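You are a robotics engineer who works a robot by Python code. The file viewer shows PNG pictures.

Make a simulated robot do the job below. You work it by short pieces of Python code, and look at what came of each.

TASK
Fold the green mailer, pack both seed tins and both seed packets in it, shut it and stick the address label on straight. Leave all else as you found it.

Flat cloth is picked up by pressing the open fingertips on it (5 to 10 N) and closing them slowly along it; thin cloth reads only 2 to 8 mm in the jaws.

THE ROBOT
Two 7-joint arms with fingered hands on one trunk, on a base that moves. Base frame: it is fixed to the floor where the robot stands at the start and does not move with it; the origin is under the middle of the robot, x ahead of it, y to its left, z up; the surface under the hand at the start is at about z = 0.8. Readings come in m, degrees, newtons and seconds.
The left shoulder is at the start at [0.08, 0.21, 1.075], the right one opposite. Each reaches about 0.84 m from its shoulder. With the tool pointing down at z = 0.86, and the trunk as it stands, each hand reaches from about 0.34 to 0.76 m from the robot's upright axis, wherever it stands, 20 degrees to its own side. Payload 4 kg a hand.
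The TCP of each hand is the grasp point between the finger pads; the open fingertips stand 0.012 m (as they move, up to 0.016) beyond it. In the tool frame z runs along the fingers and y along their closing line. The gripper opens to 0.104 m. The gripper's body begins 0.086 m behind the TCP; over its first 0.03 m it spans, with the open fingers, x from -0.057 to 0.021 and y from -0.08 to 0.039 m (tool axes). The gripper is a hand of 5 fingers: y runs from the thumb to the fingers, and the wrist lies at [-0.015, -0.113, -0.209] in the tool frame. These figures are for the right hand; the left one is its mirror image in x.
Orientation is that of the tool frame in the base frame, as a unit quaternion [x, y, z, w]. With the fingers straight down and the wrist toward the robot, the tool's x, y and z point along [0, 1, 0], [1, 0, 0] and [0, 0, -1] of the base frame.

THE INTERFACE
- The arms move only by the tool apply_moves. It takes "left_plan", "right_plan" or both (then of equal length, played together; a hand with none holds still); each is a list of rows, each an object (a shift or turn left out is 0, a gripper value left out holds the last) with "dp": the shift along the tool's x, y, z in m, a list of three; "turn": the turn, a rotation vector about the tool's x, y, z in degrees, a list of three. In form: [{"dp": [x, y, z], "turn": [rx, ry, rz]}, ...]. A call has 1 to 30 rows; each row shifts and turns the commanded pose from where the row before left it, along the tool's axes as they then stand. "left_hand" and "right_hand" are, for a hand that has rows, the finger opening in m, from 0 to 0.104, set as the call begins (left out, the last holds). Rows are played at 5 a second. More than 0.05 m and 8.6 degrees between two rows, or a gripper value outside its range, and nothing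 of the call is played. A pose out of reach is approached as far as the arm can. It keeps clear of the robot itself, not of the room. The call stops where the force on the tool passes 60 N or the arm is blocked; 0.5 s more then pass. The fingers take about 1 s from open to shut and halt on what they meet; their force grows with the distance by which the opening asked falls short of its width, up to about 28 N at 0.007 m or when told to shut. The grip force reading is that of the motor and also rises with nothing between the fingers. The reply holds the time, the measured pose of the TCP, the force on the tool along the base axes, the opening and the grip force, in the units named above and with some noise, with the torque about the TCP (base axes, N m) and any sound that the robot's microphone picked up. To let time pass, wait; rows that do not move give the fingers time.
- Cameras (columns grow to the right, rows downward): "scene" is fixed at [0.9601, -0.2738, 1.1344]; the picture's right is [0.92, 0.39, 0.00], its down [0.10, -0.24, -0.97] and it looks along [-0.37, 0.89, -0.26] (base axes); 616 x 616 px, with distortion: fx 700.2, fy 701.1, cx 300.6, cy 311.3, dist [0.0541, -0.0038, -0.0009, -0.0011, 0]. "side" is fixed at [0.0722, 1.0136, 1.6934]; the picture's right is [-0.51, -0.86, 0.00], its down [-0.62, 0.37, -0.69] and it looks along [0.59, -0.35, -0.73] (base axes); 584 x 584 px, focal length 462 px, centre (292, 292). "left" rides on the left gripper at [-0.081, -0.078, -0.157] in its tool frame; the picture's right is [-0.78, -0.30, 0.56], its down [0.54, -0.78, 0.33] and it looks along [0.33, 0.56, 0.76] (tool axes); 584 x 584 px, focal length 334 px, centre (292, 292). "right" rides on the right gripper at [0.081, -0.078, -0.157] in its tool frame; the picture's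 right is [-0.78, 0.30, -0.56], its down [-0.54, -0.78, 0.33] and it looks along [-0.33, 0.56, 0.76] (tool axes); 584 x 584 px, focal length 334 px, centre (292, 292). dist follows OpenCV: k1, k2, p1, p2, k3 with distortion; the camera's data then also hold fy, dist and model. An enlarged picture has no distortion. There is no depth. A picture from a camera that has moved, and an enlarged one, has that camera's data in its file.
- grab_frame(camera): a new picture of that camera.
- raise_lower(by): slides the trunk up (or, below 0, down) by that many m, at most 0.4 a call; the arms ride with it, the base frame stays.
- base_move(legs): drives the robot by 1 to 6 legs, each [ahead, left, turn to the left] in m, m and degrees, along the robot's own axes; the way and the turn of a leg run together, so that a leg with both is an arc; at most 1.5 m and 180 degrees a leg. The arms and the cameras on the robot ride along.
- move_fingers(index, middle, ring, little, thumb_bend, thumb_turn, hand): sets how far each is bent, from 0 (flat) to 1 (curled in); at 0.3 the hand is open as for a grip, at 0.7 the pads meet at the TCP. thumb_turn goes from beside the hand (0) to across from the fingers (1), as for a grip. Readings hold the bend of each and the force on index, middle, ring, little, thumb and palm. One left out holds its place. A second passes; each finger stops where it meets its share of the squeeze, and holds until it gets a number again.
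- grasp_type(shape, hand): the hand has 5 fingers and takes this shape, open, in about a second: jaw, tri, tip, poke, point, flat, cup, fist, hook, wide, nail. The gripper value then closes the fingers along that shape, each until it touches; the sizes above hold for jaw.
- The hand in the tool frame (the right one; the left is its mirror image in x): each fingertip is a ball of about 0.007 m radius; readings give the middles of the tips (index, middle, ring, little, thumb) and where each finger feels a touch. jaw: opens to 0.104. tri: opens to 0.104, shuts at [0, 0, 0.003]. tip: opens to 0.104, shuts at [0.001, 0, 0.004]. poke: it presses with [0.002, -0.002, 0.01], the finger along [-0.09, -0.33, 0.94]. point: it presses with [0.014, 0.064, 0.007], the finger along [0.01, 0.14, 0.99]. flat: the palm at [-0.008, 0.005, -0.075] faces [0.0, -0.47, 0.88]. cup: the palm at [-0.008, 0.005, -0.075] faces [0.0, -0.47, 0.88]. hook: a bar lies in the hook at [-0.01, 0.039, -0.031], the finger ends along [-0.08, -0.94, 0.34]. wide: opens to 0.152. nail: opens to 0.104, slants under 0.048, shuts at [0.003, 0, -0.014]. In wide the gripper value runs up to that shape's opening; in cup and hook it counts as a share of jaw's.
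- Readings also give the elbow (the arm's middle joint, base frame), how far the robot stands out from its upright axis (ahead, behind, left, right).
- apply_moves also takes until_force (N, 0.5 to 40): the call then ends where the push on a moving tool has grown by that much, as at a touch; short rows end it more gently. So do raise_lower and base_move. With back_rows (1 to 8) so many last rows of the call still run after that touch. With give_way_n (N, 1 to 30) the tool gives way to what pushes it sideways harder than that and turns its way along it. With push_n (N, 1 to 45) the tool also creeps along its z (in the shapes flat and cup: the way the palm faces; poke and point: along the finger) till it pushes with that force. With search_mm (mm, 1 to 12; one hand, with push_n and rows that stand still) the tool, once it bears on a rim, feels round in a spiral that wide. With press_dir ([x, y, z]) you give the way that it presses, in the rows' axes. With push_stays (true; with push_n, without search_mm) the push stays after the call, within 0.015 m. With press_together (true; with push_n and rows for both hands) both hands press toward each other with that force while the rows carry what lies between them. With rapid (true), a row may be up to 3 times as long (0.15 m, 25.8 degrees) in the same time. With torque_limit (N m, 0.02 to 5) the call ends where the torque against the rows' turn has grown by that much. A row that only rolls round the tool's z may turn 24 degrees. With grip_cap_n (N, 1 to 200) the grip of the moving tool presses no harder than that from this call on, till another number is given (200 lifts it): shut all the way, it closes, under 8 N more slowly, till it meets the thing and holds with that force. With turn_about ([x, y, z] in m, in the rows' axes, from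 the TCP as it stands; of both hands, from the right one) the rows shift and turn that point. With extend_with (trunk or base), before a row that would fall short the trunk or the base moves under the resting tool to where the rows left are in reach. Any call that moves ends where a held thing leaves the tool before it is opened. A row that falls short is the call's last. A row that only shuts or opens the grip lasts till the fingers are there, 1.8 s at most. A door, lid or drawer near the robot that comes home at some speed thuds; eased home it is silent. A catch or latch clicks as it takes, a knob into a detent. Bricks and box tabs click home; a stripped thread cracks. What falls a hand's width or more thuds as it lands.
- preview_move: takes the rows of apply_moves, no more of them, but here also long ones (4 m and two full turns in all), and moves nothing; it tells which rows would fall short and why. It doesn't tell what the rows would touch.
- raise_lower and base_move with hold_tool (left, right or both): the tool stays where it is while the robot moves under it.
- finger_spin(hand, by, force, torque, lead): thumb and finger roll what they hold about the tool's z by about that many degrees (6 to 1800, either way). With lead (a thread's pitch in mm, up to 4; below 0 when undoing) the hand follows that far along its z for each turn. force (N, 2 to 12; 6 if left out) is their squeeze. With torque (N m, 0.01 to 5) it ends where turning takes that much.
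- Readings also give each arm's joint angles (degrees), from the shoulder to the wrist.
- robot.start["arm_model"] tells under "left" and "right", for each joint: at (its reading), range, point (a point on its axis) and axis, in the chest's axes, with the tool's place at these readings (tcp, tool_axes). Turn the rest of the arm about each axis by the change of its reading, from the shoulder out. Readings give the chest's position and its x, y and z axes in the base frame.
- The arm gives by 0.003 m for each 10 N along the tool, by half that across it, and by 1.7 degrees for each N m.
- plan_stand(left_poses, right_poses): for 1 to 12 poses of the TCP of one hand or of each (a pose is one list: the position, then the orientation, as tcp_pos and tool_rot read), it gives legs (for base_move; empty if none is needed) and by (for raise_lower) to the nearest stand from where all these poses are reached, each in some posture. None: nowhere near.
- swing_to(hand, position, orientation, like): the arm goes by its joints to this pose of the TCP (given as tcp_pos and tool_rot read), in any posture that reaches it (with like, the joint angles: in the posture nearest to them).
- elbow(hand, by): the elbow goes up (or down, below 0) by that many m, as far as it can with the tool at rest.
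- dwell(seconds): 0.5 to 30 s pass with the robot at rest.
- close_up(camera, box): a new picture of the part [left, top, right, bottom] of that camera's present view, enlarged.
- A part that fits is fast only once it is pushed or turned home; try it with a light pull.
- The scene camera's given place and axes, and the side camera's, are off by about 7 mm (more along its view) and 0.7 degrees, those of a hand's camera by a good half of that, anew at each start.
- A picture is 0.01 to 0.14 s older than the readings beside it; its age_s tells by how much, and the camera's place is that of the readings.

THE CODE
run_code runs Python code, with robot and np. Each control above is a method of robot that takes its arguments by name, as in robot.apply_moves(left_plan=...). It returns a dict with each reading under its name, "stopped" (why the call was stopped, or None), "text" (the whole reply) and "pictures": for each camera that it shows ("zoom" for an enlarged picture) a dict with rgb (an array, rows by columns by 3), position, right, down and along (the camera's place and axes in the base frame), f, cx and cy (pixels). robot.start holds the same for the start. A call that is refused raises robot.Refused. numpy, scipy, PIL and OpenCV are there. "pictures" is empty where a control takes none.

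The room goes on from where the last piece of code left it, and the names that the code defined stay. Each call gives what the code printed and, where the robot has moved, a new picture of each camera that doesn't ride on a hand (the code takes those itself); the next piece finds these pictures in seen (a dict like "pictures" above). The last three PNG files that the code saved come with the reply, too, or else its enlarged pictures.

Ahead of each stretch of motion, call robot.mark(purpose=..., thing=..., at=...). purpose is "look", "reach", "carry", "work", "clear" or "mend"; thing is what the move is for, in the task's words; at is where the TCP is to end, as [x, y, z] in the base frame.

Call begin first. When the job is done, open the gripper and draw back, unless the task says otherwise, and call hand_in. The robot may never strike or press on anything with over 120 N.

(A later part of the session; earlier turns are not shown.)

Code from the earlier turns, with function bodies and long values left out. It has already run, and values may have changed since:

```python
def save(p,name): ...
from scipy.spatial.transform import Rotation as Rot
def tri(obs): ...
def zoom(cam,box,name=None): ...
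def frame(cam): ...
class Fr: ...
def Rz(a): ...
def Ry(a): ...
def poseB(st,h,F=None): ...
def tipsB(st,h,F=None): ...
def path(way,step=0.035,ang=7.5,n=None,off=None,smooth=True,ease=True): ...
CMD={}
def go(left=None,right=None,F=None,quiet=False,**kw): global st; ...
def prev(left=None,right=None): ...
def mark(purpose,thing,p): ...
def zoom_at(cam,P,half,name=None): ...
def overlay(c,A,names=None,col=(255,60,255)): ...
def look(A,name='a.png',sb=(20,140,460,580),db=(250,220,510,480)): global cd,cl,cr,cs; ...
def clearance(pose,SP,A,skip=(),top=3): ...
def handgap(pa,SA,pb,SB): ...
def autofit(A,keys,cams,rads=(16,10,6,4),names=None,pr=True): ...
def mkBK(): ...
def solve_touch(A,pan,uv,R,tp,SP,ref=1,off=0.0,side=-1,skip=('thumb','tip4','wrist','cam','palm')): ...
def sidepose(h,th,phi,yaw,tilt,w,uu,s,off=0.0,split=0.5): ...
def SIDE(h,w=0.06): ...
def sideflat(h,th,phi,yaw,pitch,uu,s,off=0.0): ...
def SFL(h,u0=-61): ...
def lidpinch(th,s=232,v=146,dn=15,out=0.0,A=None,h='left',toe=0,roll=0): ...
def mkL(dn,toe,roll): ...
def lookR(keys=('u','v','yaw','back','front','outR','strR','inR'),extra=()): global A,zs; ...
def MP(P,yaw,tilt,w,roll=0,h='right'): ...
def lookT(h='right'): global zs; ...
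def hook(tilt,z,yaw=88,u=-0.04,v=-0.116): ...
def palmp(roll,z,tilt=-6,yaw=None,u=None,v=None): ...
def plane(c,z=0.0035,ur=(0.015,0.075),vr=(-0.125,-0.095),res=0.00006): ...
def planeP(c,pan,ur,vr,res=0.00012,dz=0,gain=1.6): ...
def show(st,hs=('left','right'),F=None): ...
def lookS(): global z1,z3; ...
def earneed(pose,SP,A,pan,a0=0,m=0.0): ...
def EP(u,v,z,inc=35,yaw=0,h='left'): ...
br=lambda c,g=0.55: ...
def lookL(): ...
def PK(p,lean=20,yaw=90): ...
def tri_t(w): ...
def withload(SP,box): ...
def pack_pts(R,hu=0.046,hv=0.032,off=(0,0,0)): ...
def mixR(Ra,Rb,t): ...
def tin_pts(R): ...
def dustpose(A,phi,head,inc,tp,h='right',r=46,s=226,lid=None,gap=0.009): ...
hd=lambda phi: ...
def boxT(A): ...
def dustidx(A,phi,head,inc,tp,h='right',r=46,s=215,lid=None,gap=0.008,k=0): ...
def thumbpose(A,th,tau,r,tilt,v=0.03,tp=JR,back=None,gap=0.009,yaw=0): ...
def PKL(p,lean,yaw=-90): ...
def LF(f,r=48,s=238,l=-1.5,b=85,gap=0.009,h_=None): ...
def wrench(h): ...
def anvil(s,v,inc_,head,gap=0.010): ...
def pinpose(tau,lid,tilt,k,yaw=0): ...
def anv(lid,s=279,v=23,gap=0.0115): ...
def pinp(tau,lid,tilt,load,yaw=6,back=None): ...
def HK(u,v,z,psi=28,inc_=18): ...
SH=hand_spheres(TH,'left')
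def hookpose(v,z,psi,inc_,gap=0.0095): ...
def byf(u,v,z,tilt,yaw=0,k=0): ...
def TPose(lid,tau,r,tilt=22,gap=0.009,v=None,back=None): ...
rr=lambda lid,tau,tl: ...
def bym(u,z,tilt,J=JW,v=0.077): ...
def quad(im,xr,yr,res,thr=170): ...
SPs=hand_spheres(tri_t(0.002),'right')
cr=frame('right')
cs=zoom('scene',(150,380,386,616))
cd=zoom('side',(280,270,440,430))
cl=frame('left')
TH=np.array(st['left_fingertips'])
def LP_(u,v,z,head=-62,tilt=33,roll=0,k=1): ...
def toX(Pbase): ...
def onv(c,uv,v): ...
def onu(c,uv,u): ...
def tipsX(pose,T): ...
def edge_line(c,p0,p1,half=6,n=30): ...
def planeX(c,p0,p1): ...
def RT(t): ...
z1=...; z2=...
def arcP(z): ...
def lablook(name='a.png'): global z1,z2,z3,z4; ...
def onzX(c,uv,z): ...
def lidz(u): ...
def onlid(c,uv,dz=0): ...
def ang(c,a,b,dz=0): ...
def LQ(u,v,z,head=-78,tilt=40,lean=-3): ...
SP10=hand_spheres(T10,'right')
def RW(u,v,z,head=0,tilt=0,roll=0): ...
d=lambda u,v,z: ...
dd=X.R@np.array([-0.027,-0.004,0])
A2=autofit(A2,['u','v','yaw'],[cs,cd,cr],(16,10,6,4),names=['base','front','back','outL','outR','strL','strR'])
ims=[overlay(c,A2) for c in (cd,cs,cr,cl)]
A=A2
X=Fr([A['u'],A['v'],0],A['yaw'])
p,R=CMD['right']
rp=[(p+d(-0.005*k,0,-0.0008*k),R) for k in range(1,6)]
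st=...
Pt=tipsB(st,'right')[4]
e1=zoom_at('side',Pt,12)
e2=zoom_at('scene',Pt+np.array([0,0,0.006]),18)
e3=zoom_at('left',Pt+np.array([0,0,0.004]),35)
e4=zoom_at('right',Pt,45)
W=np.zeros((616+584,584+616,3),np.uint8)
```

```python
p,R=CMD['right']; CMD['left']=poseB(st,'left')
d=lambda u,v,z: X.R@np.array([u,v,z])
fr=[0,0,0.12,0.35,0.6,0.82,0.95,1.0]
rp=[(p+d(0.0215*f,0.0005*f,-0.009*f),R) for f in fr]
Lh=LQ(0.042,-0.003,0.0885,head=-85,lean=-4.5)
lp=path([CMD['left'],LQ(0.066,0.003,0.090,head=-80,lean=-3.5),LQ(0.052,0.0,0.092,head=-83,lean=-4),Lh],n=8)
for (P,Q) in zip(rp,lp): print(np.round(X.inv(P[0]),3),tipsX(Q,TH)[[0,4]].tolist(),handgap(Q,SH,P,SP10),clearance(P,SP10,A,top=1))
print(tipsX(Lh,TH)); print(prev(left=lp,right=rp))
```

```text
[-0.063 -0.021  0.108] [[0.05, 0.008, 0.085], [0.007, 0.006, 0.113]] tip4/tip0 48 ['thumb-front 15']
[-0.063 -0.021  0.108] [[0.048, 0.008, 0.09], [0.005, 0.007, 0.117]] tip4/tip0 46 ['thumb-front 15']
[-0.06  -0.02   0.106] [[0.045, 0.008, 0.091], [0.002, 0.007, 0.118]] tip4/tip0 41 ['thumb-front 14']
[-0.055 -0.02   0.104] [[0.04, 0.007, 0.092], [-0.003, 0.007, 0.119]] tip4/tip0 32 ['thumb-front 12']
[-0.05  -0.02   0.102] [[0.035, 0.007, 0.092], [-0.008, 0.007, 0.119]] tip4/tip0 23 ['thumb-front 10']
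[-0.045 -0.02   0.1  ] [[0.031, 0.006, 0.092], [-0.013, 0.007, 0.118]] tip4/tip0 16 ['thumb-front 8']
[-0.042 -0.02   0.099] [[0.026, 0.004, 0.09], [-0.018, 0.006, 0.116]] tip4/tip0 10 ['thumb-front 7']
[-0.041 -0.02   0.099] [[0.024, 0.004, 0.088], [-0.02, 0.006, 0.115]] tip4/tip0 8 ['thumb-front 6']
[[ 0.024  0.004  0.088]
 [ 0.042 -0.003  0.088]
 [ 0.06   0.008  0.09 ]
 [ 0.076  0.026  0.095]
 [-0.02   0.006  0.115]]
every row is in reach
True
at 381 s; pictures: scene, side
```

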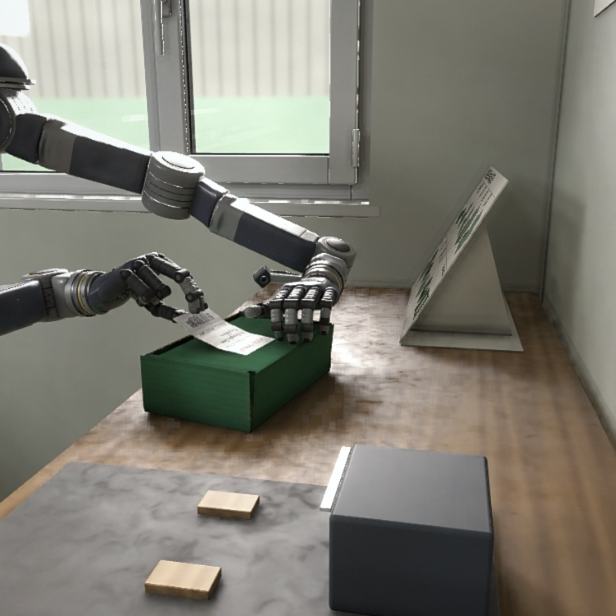

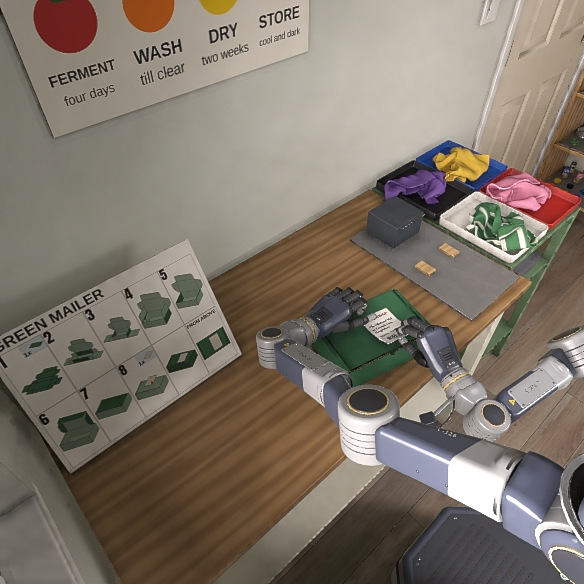

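```python
Lh=LQ(0.043,-0.002,0.092,head=-85,lean=-4.5)
lp=path([CMD['left'],LQ(0.066,0.003,0.091,head=-80,lean=-3.5),LQ(0.053,0.0,0.095,head=-83,lean=-4),Lh],n=8)
mark('mend','address label',rp[-1][0]); st=go(left=lp,right=rp)
print(np.round([X.inv(t) for t in tipsB(st,'right')],4)); print(np.round([X.inv(t) for t in tipsB(st,'left')],4))
lablook()
```

```text
t 383.5 stopped None
  left p [ 0.0116 -0.0339  0.0564] z [-0.03 -0.65 -0.76] y [-0.15 -0.75  0.64] F [-0.4  0.1  0.1] w 0.04 ff [0.0, 0.0, 0.0, 0.0, 0.1, 0.0] 
     q [8.4, 71.3, -103.7, 15.7, -3.6, 84.1, 64.6] elb [-0.227  0.243  0.256]
  right p [-0.0712 -0.0552  0.0999] z [ 0.85 -0.19 -0.48] y [ 0.46 -0.17  0.87] F [-1.1 -0.3  2.4] w 0.0086 ff [0.0, 0.0, 0.0, 0.0, 0.4, 0.0] 
     q [18.0, 30.7, -95.6, 91.0, -67.5, -92.9, 95.4] elb [-0.362 -0.307  0.095]
[[-0.034  -0.0116  0.1067]
 [-0.0348 -0.0293  0.1073]
 [-0.1008 -0.0442  0.126 ]
 [-0.1082 -0.0562  0.1262]
 [-0.0442 -0.0193  0.0896]]
[[ 0.0255  0.0037  0.0889]
 [ 0.0451 -0.0014  0.0892]
 [ 0.0614  0.0076  0.0905]
 [ 0.0774  0.0262  0.0956]
 [-0.0182  0.0055  0.1156]]
at 384 s; pictures: scene, side, a.png
```

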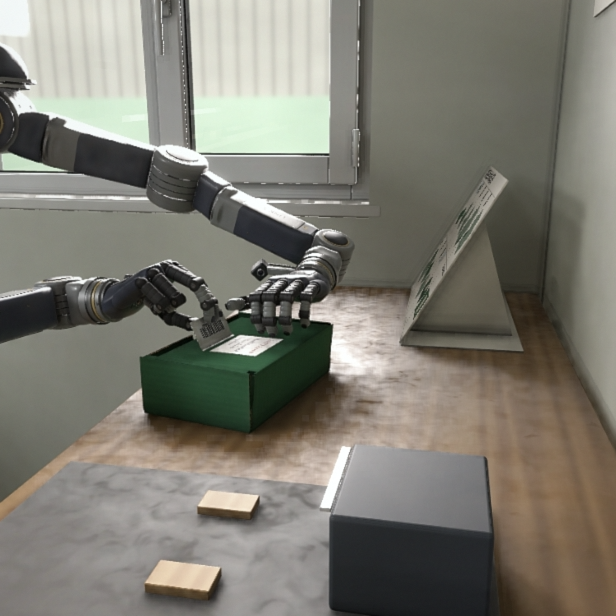

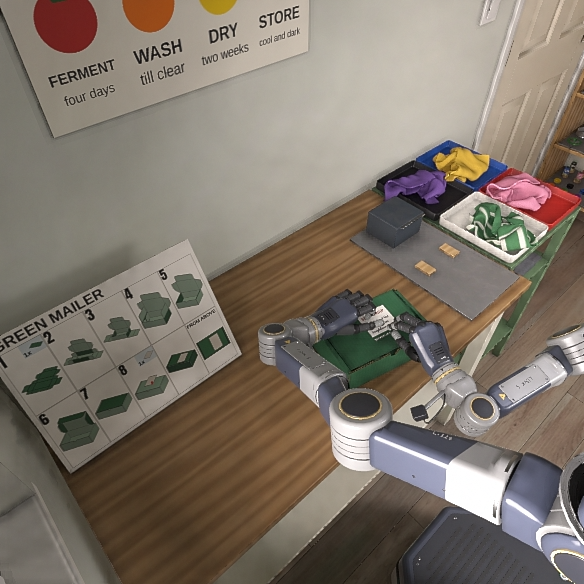

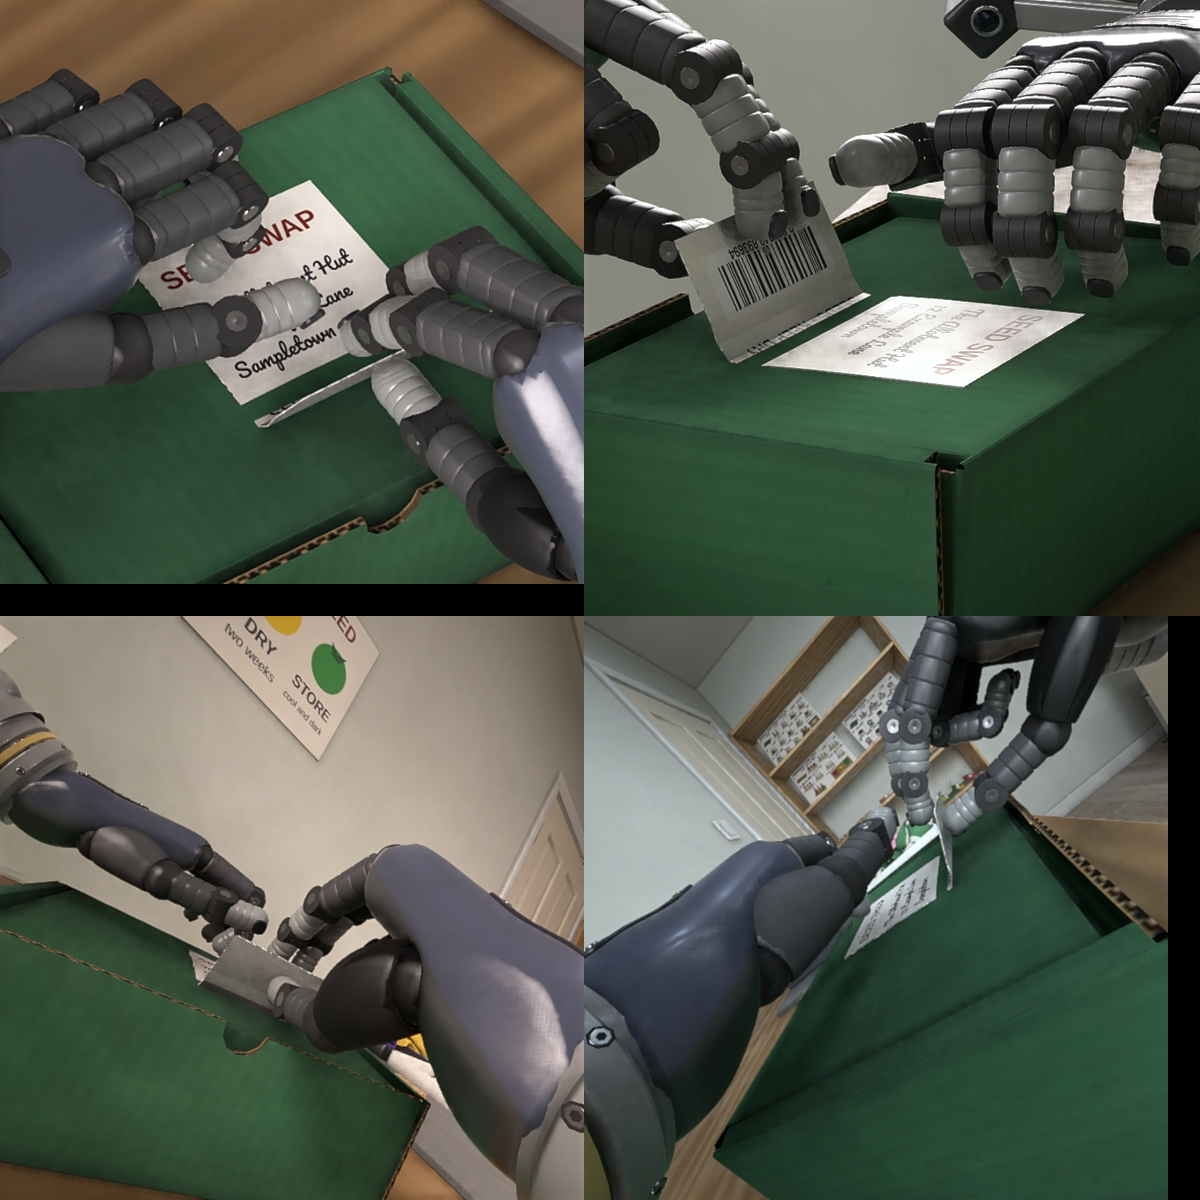

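```python
print('\n'.join(l for l in st['text'].split('\n') if l.startswith('right') or 'sound' in l))
print('far scene',ang(z1,(963-584,387),(1083-584,314)))
print('far side',ang(z2,(312,180),(268,199)))
print('right side',ang(z2,(312,180),(385,268)))
print('left side',ang(z2,(205,362),(238,403)))
print('hinge side',ang(z2,(245,126),(380,70)))
print('flat near corner',onlid(z2,(240,405)),'bend corner',onlid(z2,(254,421)),onlid(z1,(763-584,365)),onlid(z1,(732-584,363)))
Pt=X([-0.03,-0.02,0.078])
e1=zoom_at('side',Pt,18); e2=zoom_at('scene',Pt+np.array([0,-0.02,0.004]),30); e3=zoom_at('left',X([-0.03,0.0,0.082]),60); e4=zoom_at('right',X([-0.035,0.0,0.082]),70)
W=np.zeros((616+584,584+616,3),np.uint8); W[:584,:584]=e1['rgb']; W[:616,584:]=e2['rgb']; W[616:,:584]=e4['rgb']; W[616:,584:1168]=e3['rgb']; save(W,'a.png')
```

```text
right_tcp_pos: [0.503, 0.5011, 0.8999]
right_tool_rot: [0.639, 0.578, 0.367, 0.352]
right_contact_force: [-1.0, -0.5, 2.4]
right_wrist_torque: [-0.01, 0.03, -0.03]
right_width: 0.0086
right_gripper_force: 0.0
right_shape: tri
right_bend: [0.68, 0.68, 1.0, 1.0, 0.66, 1.0]
right_finger forces: [0.0, 0.0, 0.0, 0.0, 0.4, 0.0]
right_fingertips: [[0.0091, 0.0091, 0.0035], [-0.0085, 0.0105, 0.0025], [-0.0245, -0.004, -0.0643], [-0.0367, -0.0065, -0.0709], [0.0, -0.0102, 0.0028]]
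right_touch: [-, -, -, -, [-0.0004, -0.0037, 0.0052]]
right_joint angles: [18.0, 30.7, -95.6, 91.0, -67.5, -92.9, 95.4]
right_elbow: [0.2656, 0.1985, 0.8952]
right joints allow a turn about the tool's z of: [110.0, -130.0]
far scene (89.75, array([ 0.0491, -0.0141,  0.0741]), 0.13)
far side (-90.22, array([ 0.0493, -0.0491,  0.0741]), 0.13)
right side (-179.79, array([ 0.0297, -0.0587,  0.0735]), 0.08)
left side (179.47, array([-0.0064,  0.0177,  0.0722]), 0.25)
hinge side (-90.27, array([ 0.0789, -0.0839,  0.0751]), 0.18)
flat near corner [-0.0169  0.018   0.0719] bend corner [-0.0242  0.0177  0.0716] [-0.0161 -0.0579  0.0719] [-0.0258 -0.059   0.0716]
at 384 s; pictures: a.png
```

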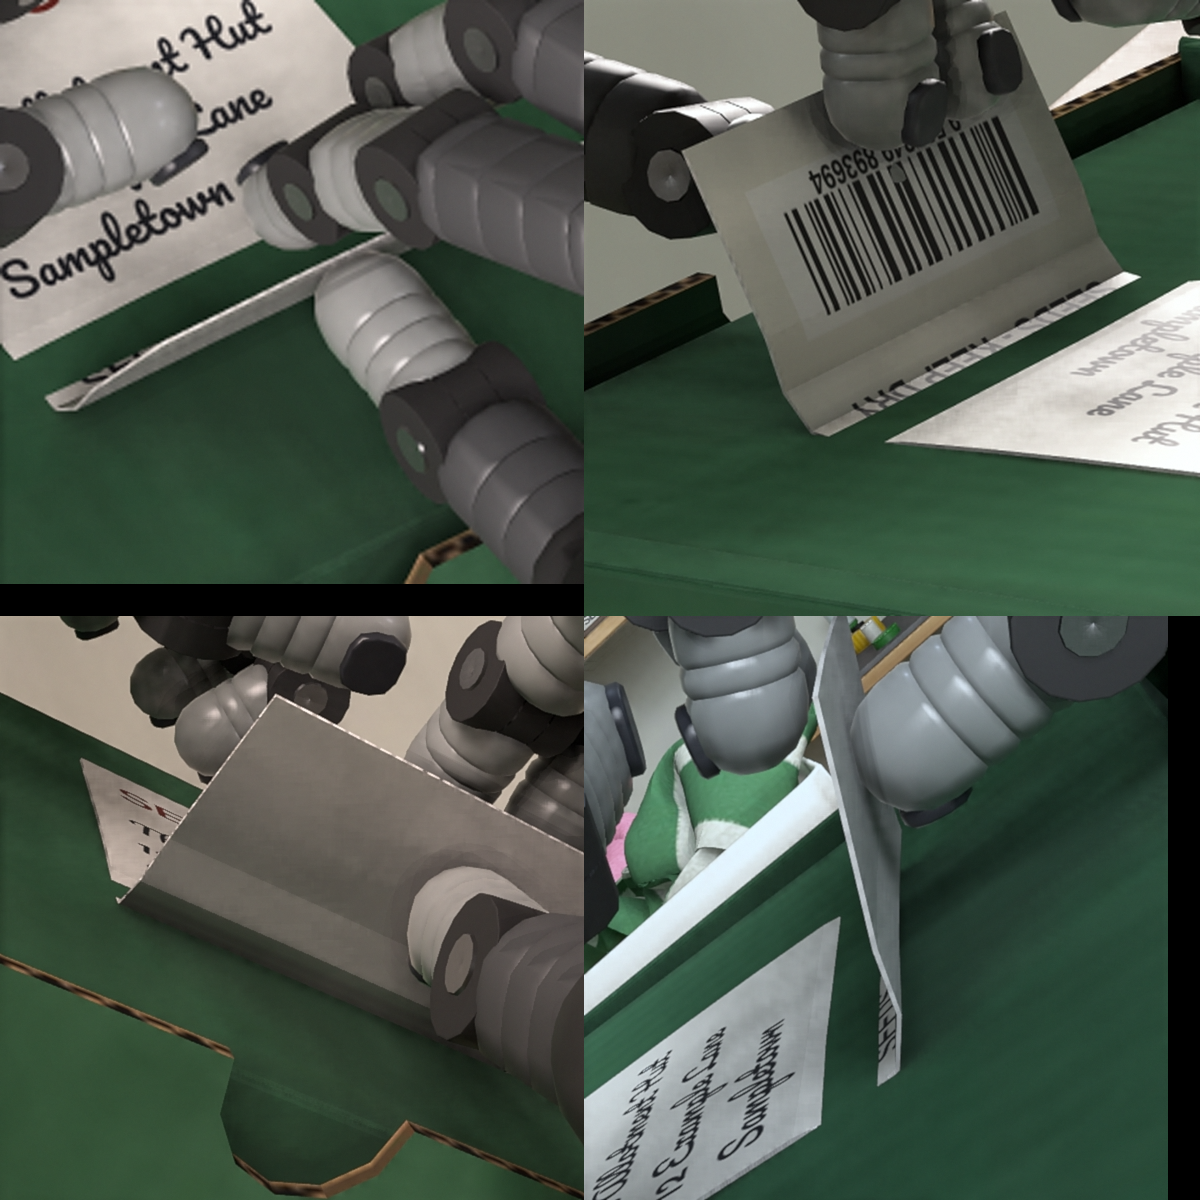

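```python
CMD['left']=poseB(st,'left')
p,R=CMD['right']
Ls=LQ(0.040,0.038,0.0805,head=-85,lean=-4.5)
lp=path([CMD['left'],LQ(0.042,0.024,0.090,head=-85,lean=-4.5),LQ(0.040,0.038,0.084,head=-85,lean=-4.5),Ls],n=7)+[Ls]
rp=[(p+d(-0.004*f,0,0.008*f),R) for f in (0.5,1,1,1,1,1,1,1)]
print(tipsX(Ls,TH),clearance(Ls,SH,A,skip=('tip0','tip1','tip2'),top=3))
if prev(left=lp,right=rp):
    mark('mend','address label',rp[-1][0]); st=go(left=lp,right=rp,right_hand=0.0,grip_cap_n=5)
    print(np.round([X.inv(t) for t in tipsB(st,'right')],4)); print(np.round([X.inv(t) for t in tipsB(st,'left')],4))
    lablook()
```

```text
[[ 0.022  0.045  0.08 ]
 [ 0.04   0.038  0.08 ]
 [ 0.058  0.049  0.082]
 [ 0.074  0.067  0.087]
 [-0.022  0.047  0.107]] ['dist3-lid 7', 'dist3-back 9', 'thumb-strL 13']
every row is in reach
t 385.3 stopped None
  left p [0.0155 0.0062 0.0474] z [-0.02 -0.65 -0.76] y [-0.15 -0.75  0.64] F [-0.1 -0.3  0.4] w 0.04 ff [0.0, 0.0, 0.0, 0.0, 0.0, 0.0] 
     q [7.0, 69.6, -102.9, 4.9, -4.1, 93.1, 62.3] elb [-0.228  0.235  0.25 ]
  right p [-0.0748 -0.0558  0.1055] z [ 0.85 -0.19 -0.48] y [ 0.46 -0.18  0.87] F [-1.8  0.2 -0.2] w 0.0001 ff [2.2, 1.4, 0.1, 0.0, 3.0, 0.1] 
     q [18.2, 30.7, -95.6, 92.5, -67.5, -93.3, 94.0] elb [-0.362 -0.307  0.095]
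[[-0.0408 -0.0132  0.1055]
 [-0.0406 -0.0302  0.107 ]
 [-0.1039 -0.0454  0.1288]
 [-0.1091 -0.0574  0.1316]
 [-0.0471 -0.0211  0.0965]]
[[ 0.0203  0.0436  0.0798]
 [ 0.0399  0.0385  0.0802]
 [ 0.0562  0.0474  0.0817]
 [ 0.0722  0.066   0.087 ]
 [-0.0236  0.0454  0.1061]]
at 385 s; pictures: scene, side, a.png
```

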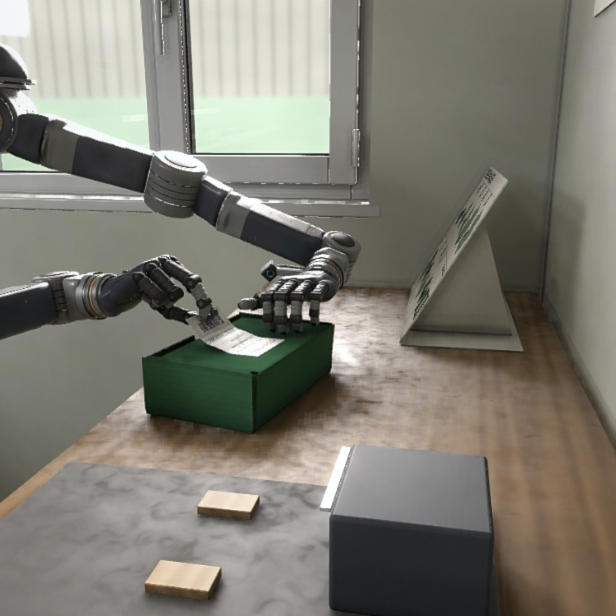

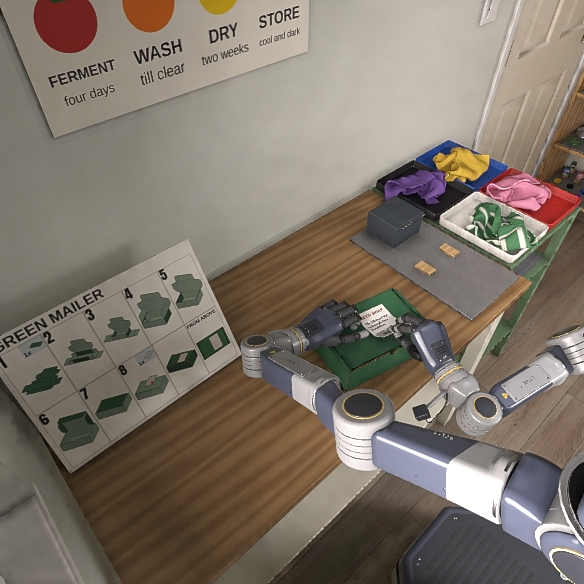

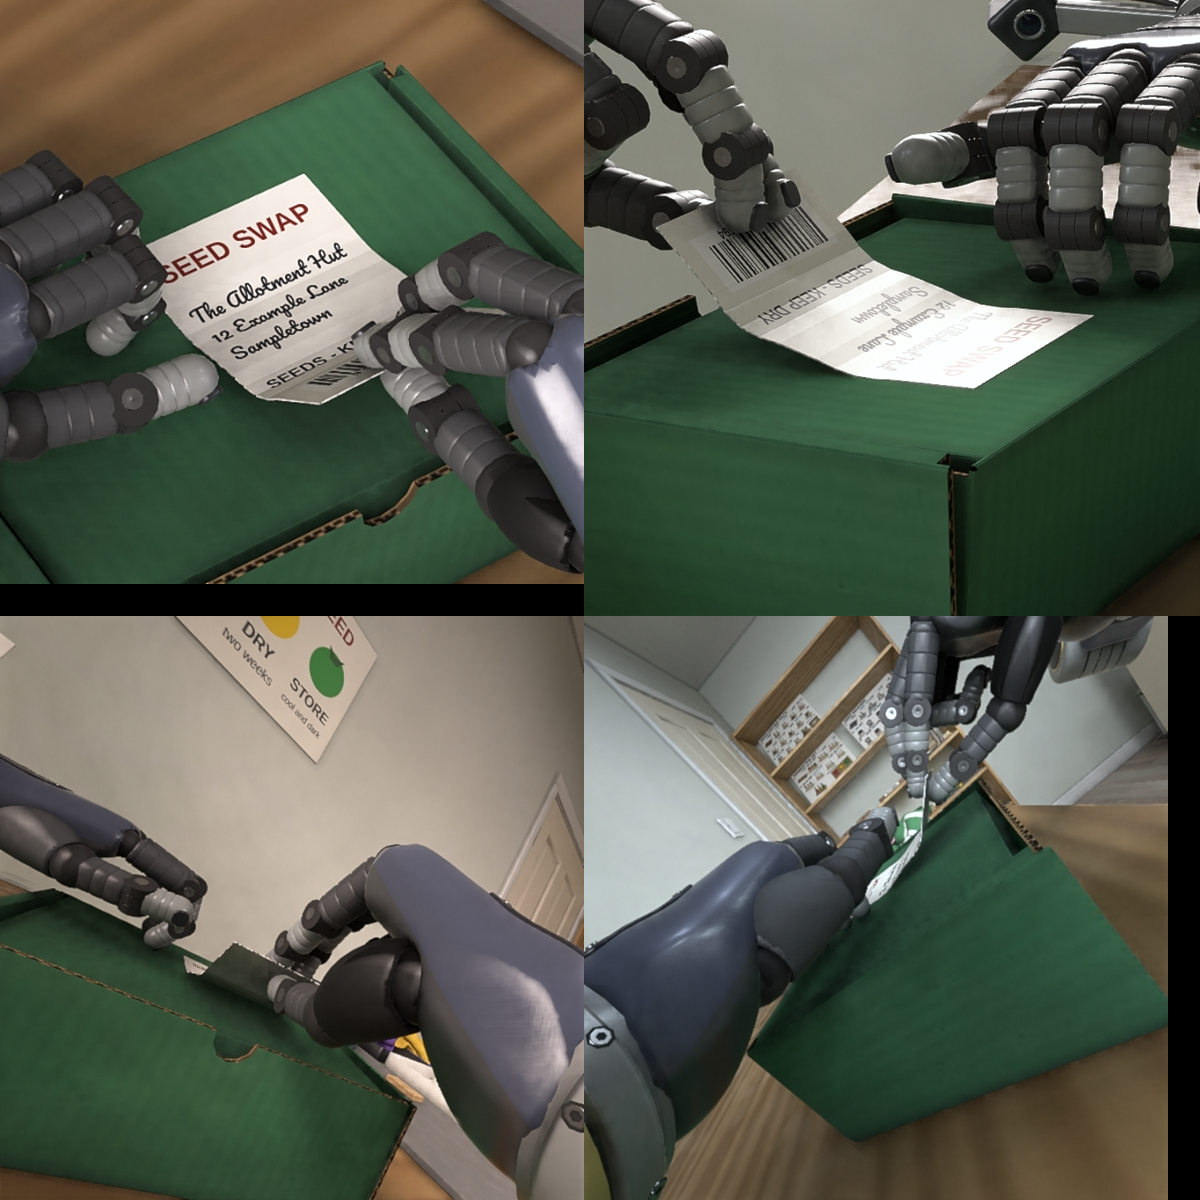

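```python
dn=CMD['left'][1].T@np.array([0,0,-1.])
mark('mend','green mailer',CMD['left'][0])
st=go(left=[CMD['left']]*4,push_n=5,press_dir=[float(x) for x in dn],push_stays=True)
CMD['right']=poseB(st,'right'); p,R=CMD['right']
R66=X.R@Ry(5)@X.R.T@R
Rtop=X.R@Ry(-5)@X.R.T@R
print(np.round((X.R.T@R)[:,2],3),np.round((X.R.T@Rtop)[:,2],3))
rp=path([CMD['right'],(X([-0.033,-0.0205,0.130]),mixR(R,Rtop,0.4)),(X([-0.018,-0.0205,0.155]),mixR(R,Rtop,0.85)),(X([-0.013,-0.0205,0.166]),Rtop)],n=7)
PL=poseB(st,'left')
for P in rp: print(np.round(X.inv(P[0]),3),handgap(PL,SH,P,SPs))
if prev(right=rp):
    mark('mend','address label',rp[-1][0]); st=go(right=rp)
    print(st['left_finger forces'],st['left_contact_force'])
    Pc=X([0.02,-0.02,0.115])
    z1=zoom_at('scene',Pc,70); z2=zoom_at('side',Pc,45); z3=zoom('right',[140,300,340,500]); z4=frame('left')
    W=np.zeros((616+584,584+616,3),np.uint8); W[:584,:584]=z2['rgb']; W[:616,584:]=z1['rgb']; W[616:,:584]=z3['rgb']; W[616:,584:1168]=z4['rgb']; save(W,'a.png')
```

```text
t 386.3 stopped None
  left p [0.0183 0.0084 0.0462] z [-0.02 -0.65 -0.76] y [-0.15 -0.75  0.65] F [2.6 1.  6. ] w 0.04 ff [0.3, 4.5, 0.0, 0.1, 0.0, 0.1] 
     q [5.8, 69.1, -102.5, 2.4, -3.8, 94.4, 62.0] elb [-0.227  0.228  0.25 ]
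  >> ['left_mean force: [0.42, 0.8, 2.95]', 'left_still pressing with: 5', 'right_mean force: [-0.43, 0.26, -0.11]']
[ 0.875  0.002 -0.484] [ 0.914  0.002 -0.406]
[-0.042 -0.021  0.112] tip4/tip0 49
[-0.037 -0.021  0.122] tip4/tip0 50
[-0.032 -0.02   0.132] tip4/tip0 54
[-0.026 -0.02   0.141] prox0/tip0 55
[-0.02  -0.02   0.151] prox0/tip0 57
[-0.015 -0.021  0.161] prox0/tip4 60
[-0.013 -0.021  0.166] prox0/tip4 62
every row is in reach
t 388.4 stopped None
  right p [-0.0418 -0.0609  0.1645] z [ 0.89 -0.2  -0.41] y [ 0.38 -0.16  0.91] F [-0.6 -0.6  0.3] w 0.0001 ff [2.2, 1.6, 0.0, 0.0, 3.7, 0.1] 
     q [16.1, 37.4, -89.9, 94.8, -65.4, -91.3, 89.7] elb [-0.333 -0.314  0.114]
  >> ['left_still pressing with: 5']
[0.1, 4.5, 0.0, 0.0, 0.0, 0.0] [1.2, 0.0, 4.4]
at 388 s; pictures: scene, side, a.png
```

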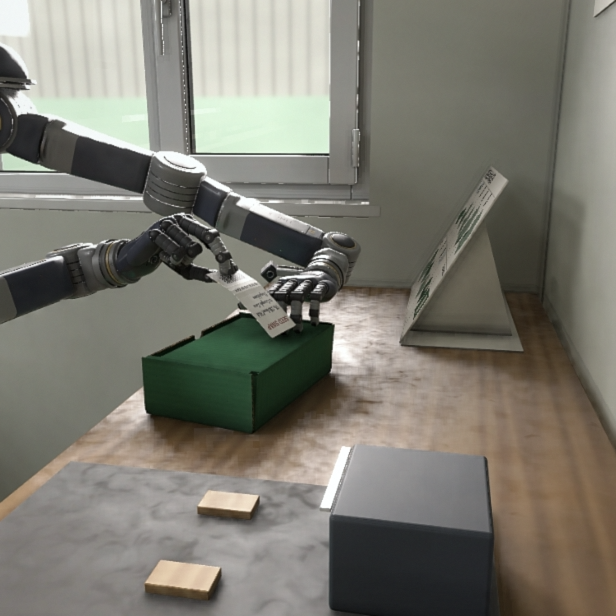

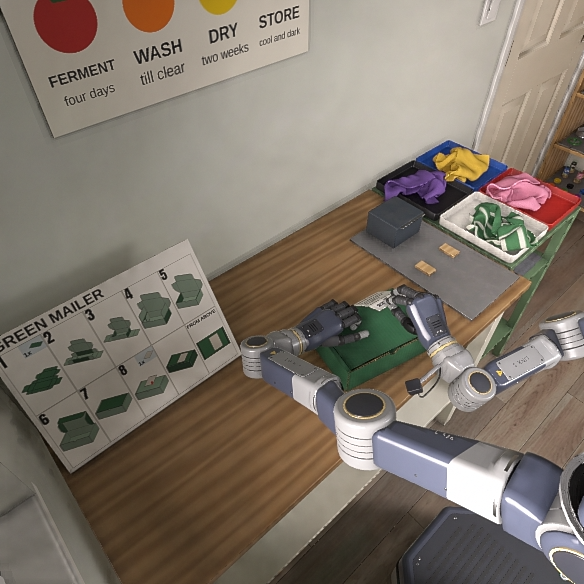

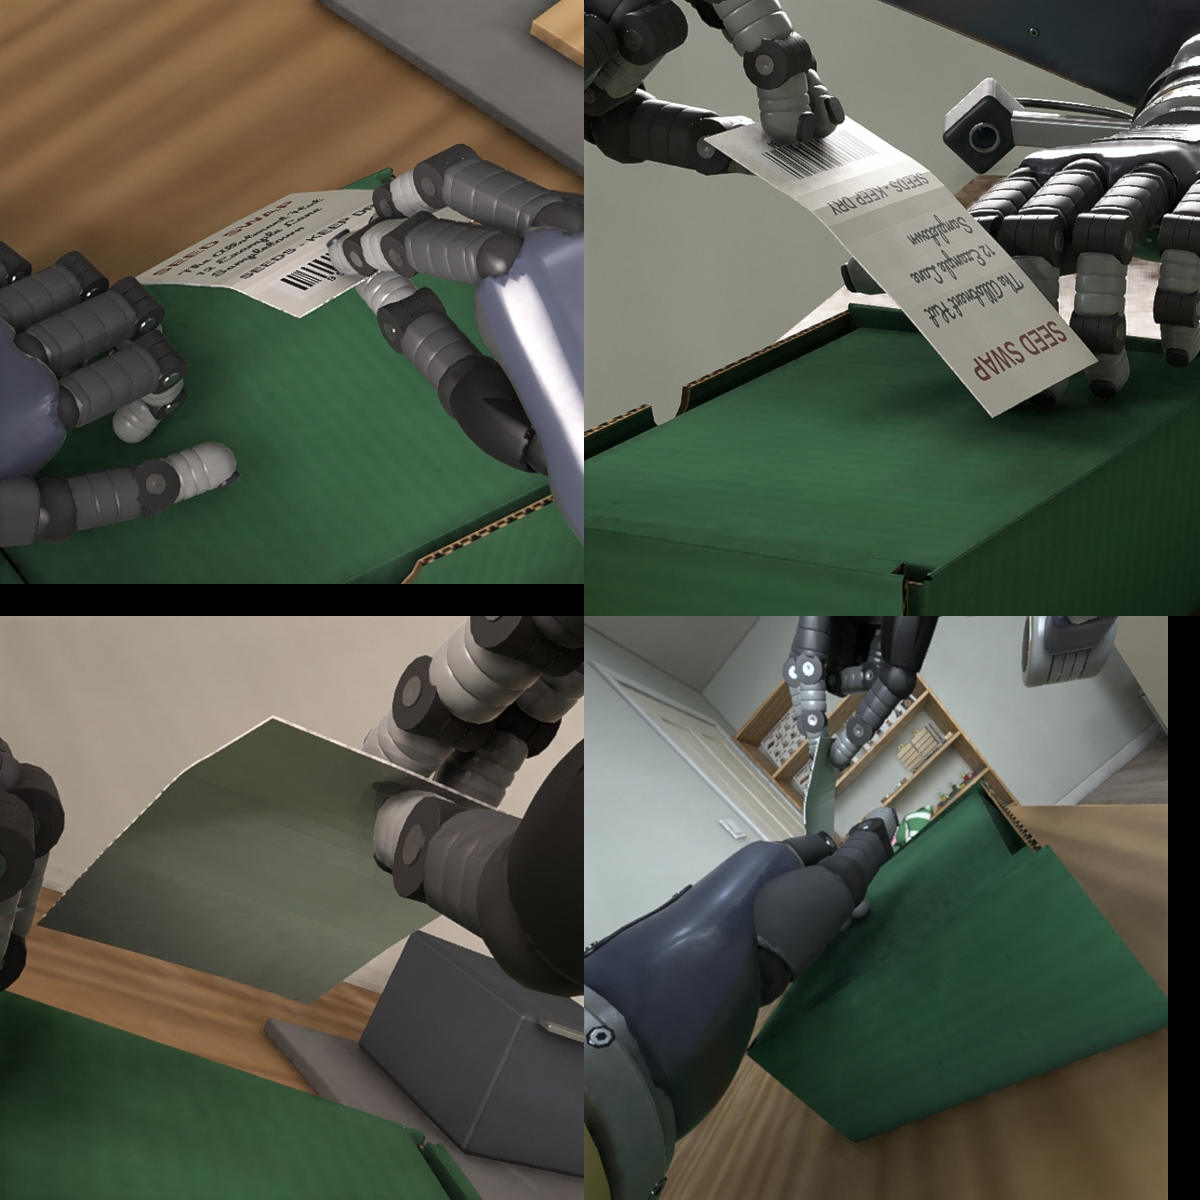

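```python
zz=(z1,z2,z3,z4)
look(None,'b.png',sb=(120,240,360,480),db=(295,270,435,410))
A2=autofit(dict(A),['u','v','yaw'],[cs,cd,cr,cl],(10,6,4),names=['base','front','back','outL','outR','strL','strR'])
A=A2; X=Fr([A['u'],A['v'],0],A['yaw'])
obs={'FL':[(z1,(1098-584,361)),(z2,(120,283)),(z3,(37,926-616))],
 'FR':[(z1,(992-584,418)),(z2,(297,193)),(z3,(311,1003-616))],
 'NL':[(z2,(300,318)),(z3,(273,717-616))]}
Lc={}
for k,o in obs.items():
    P,r=tri(o); Lc[k]=toX(P); print(k,np.round(Lc[k],4),np.round(r,4))
L=[('far scene',z1,(992-584,418),(1098-584,361)),('far right',z3,(37,310),(311,387)),('far side',z2,(135,275),(297,193)),('near right',z3,(273,101),(360,135)),('near side',z2,(300,318),(360,288)),('hinge scene',cs,(935-584,343),(1128-584,222)),('hinge scene z',z1,(935-584,575),(1195-584,408))]
N=[]
for nm,c,a,b in L:
    n,res=planeX(c,a,b); N.append(n); print(nm,np.round(n,3),round(res,2))
N=np.array(N)
for sel in ([0,1,2],[3,4],[0,1,2,3,4]):
    a=np.linalg.svd(N[sel])[2][-1]; a*=np.sign(a[1]); print(sel,np.round(a,4),'yaw',np.degrees(-a[0]).round(1),'roll',np.degrees(a[2]).round(1),np.round(N@a,3))
print(X.inv(poseB(st,'right')[0]),X.inv(CMD['right'][0])); print(np.round([X.inv(t) for t in tipsB(st,'right')],4))
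ims=[overlay(c,A) for c in (cd,cs,cr,cl)]
W=np.zeros((616+584,584+616,3),np.uint8); W[:584,:584]=ims[0]; W[:616,584:]=ims[1]; W[616:,:584]=ims[2]; W[616:,584:1168]=ims[3]; save(W,'b.png')
```

```text
fit u=-0.0231(0.2) v=-0.0444(0.2) yaw=-12.7(0.1) n 289 med 0.5
FL [0.0648 0.0186 0.0957] [0.0009 0.0006 0.0003]
FR [ 0.0684 -0.0585  0.1   ] [0.0007 0.0015 0.0017]
NL [-0.0245  0.0179  0.1666] [0.0005 0.0005]
far scene [ 0.527 -0.014 -0.85 ] 0.18
far right [-0.296 -0.067 -0.953] 0.34
far side [-0.837 -0.067 -0.543] 0.46
near right [-0.049 -0.08  -0.996] 0.08
near side [-0.864 -0.094 -0.494] 0.13
hinge scene [ 0.598  0.001 -0.802] 0.28
hinge scene z [ 0.596  0.    -0.803] 0.22
[0, 1, 2] [-0.0506  0.9974 -0.051 ] yaw 2.9 roll -2.9 [ 0.002 -0.004  0.003 -0.027 -0.025  0.011  0.011]
[3, 4] [-0.064   0.995  -0.0772] yaw 3.7 roll -4.4 [0.018 0.025 0.028 0.    0.    0.024 0.024]
[0, 1, 2, 3, 4] [-0.0587  0.9964 -0.0614] yaw 3.4 roll -3.5 [ 0.007  0.009  0.015 -0.016 -0.013  0.015  0.015]
[-0.0146 -0.0202  0.1645] [-0.0158 -0.0216  0.166 ]
[[-0.0103 -0.0128  0.1652]
 [-0.0103 -0.029   0.1664]
 [-0.0759 -0.0453  0.1852]
 [-0.0806 -0.0561  0.1852]
 [-0.0148 -0.0205  0.1553]]
at 388 s; pictures: b.png
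```

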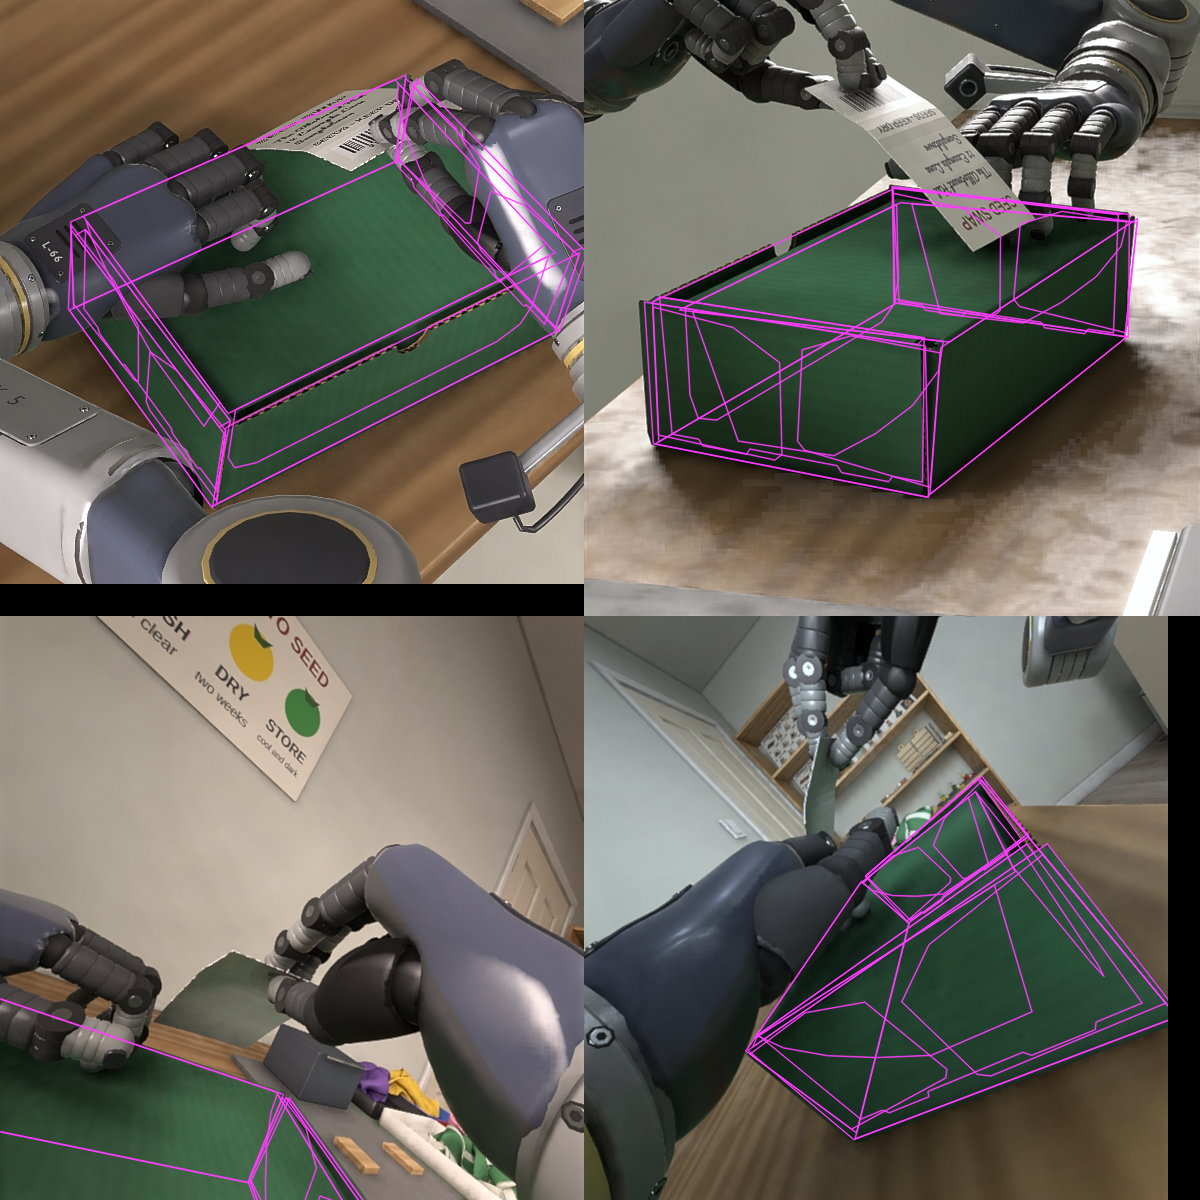

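```python
CMD['right']=poseB(st,'right')
a=np.array([-0.050,0.997,-0.054]); a/=np.linalg.norm(a); ax=np.cross(a,[0,1,0]); Rc=Rot.from_rotvec(ax/np.linalg.norm(ax)*np.arcsin(np.linalg.norm(ax))).as_matrix()
R0=X.R@Rc@X.R.T@CMD['right'][1]
def RT(t): return X.R@Ry(66-t)@X.R.T@R0
far=(Lc['FL']+Lc['FR'])/2; tcp=X.inv(CMD['right'][0]); dlt=Rc@(far-tcp); print(dlt)
def arcP(z,dv=0,dyaw=0):
    h=np.sqrt(0.105**2-(z-0.0745)**2); h=0.0812+(h-0.0812)*0.94
    t=66-5*(0.141-z)/0.048
    return (X([0.0628-h,-0.0202+dv,z]),Rz(dyaw)@RT(t))
Pa=(X([-0.0184,-0.0202,0.148]),RT(66))
rp=path([CMD['right'],Pa],n=3)+[arcP(z) for z in (0.1412,0.134,0.126,0.120)]
PL=poseB(st,'left')
for P in rp: print(np.round(X.inv(P[0]),4),handgap(PL,SH,P,SPs))
if prev(right=rp):
    mark('mend','address label',rp[-1][0]); st=go(right=rp)
    print(np.round([X.inv(t) for t in tipsB(st,'right')],4))
    lablook()
```

```text
[ 0.0812 -0.0002 -0.0667]
[-0.0159 -0.0202  0.159 ] prox0/tip4 54
[-0.0171 -0.0202  0.1535] prox0/tip0 51
[-0.0184 -0.0202  0.148 ] prox0/tip0 49
[-0.0183 -0.0202  0.1412] prox0/tip0 46
[-0.0234 -0.0202  0.134 ] prox0/tip0 46
[-0.0281 -0.0202  0.126 ] prox0/tip0 46
[-0.031  -0.0202  0.12  ] tip4/tip0 46
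every row is in reach
t 390.0 stopped None
  right p [-0.0585 -0.0568  0.1232] z [ 0.87 -0.22 -0.45] y [ 0.4  -0.23  0.89] F [ 0.1  0.8 -0.1] w 0.0001 ff [2.0, 1.8, 0.0, 0.1, 3.7, 0.0] 
     q [12.6, 33.2, -90.1, 89.2, -67.2, -96.0, 96.5] elb [-0.346 -0.294  0.101]
  >> ['left_still pressing with: 5']
[[-0.0267 -0.0116  0.1242]
 [-0.0292 -0.0301  0.1245]
 [-0.0935 -0.0431  0.1449]
 [-0.0987 -0.0537  0.1446]
 [-0.0324 -0.0197  0.114 ]]
at 390 s; pictures: scene, side, a.png
```

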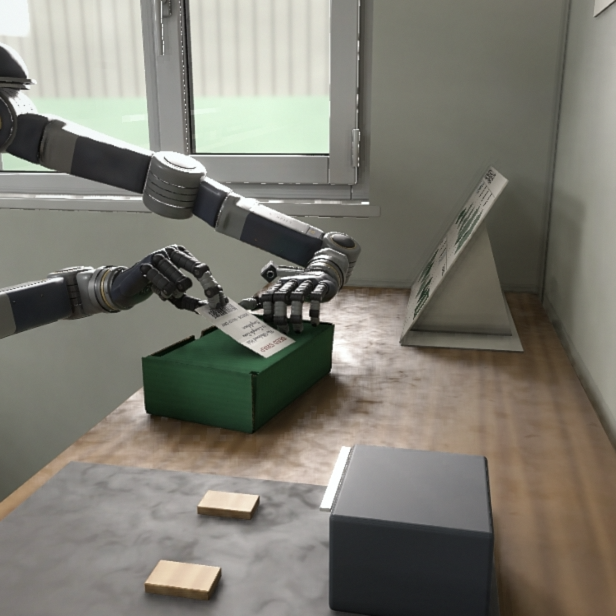

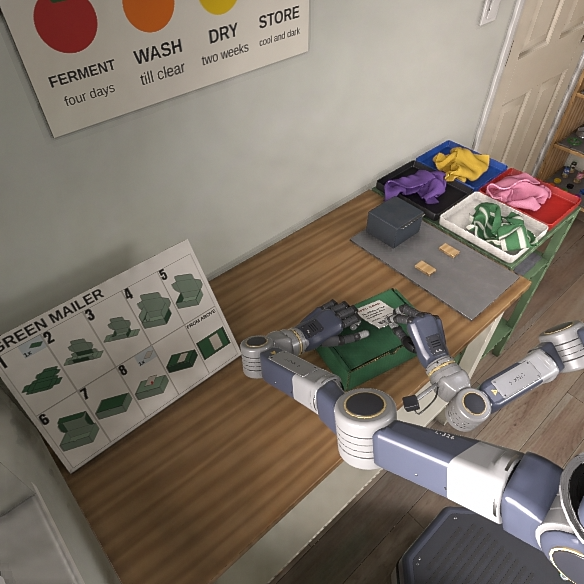

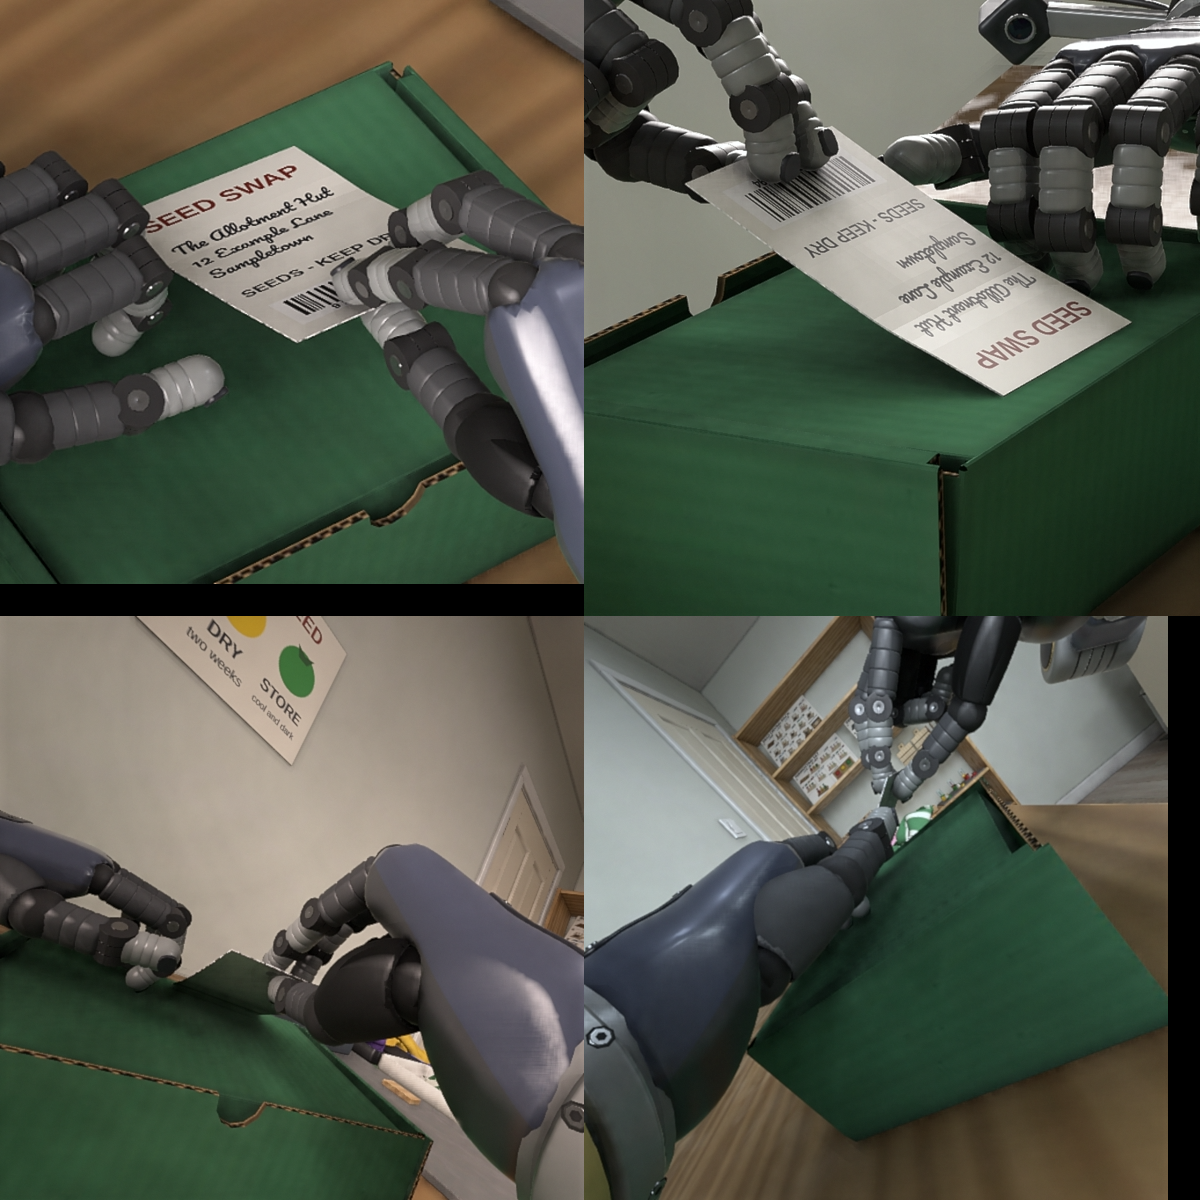

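```python
print('far scene',ang(z1,(1003-584,396),(1131-584,321)))
print('far side',ang(z2,(295,146),(150,203)))
print('hinge side',ang(z2,(135,177),(375,69)))
print('hinge scene',ang(z1,(970-584,462),(1195-584,310)))
P,r=tri([(z1,(1003-584,396)),(z2,(295,146))]); print('FR',toX(P),r)
P,r=tri([(z1,(835-584,127)),(z2,(299,343)),(z3,(233,950-616))]); print('NL',toX(P),r)
print(onlid(z1,(1131-584,321)),onlid(z1,(1003-584,396)))
print(X.inv(poseB(st,'right')[0]),X.inv(CMD['right'][0]))
```

```text
far scene (87.94, array([ 0.0638, -0.0295,  0.0746]), 0.13)
far side (-92.51, array([ 0.0642, -0.0278,  0.0746]), 0.19)
hinge side (-89.83, array([ 0.0792, -0.0583,  0.0752]), 0.15)
hinge scene (89.98, array([ 0.0802, -0.0475,  0.0752]), 0.26)
FR [ 0.0625 -0.0622  0.0746] [4.7668231782353474e-05, 4.7668231782606554e-05]
NL [-0.0367  0.0179  0.1235] [0.0007989909815456661, 0.0007840248446428007, 0.0005148579311514878]
[0.0646 0.0155 0.0747] [ 0.0625 -0.0622  0.0746]
[-0.0318 -0.0199  0.1232] [-0.031  -0.0202  0.12  ]
at 390 s; pictures: none, as the robot has not moved
```

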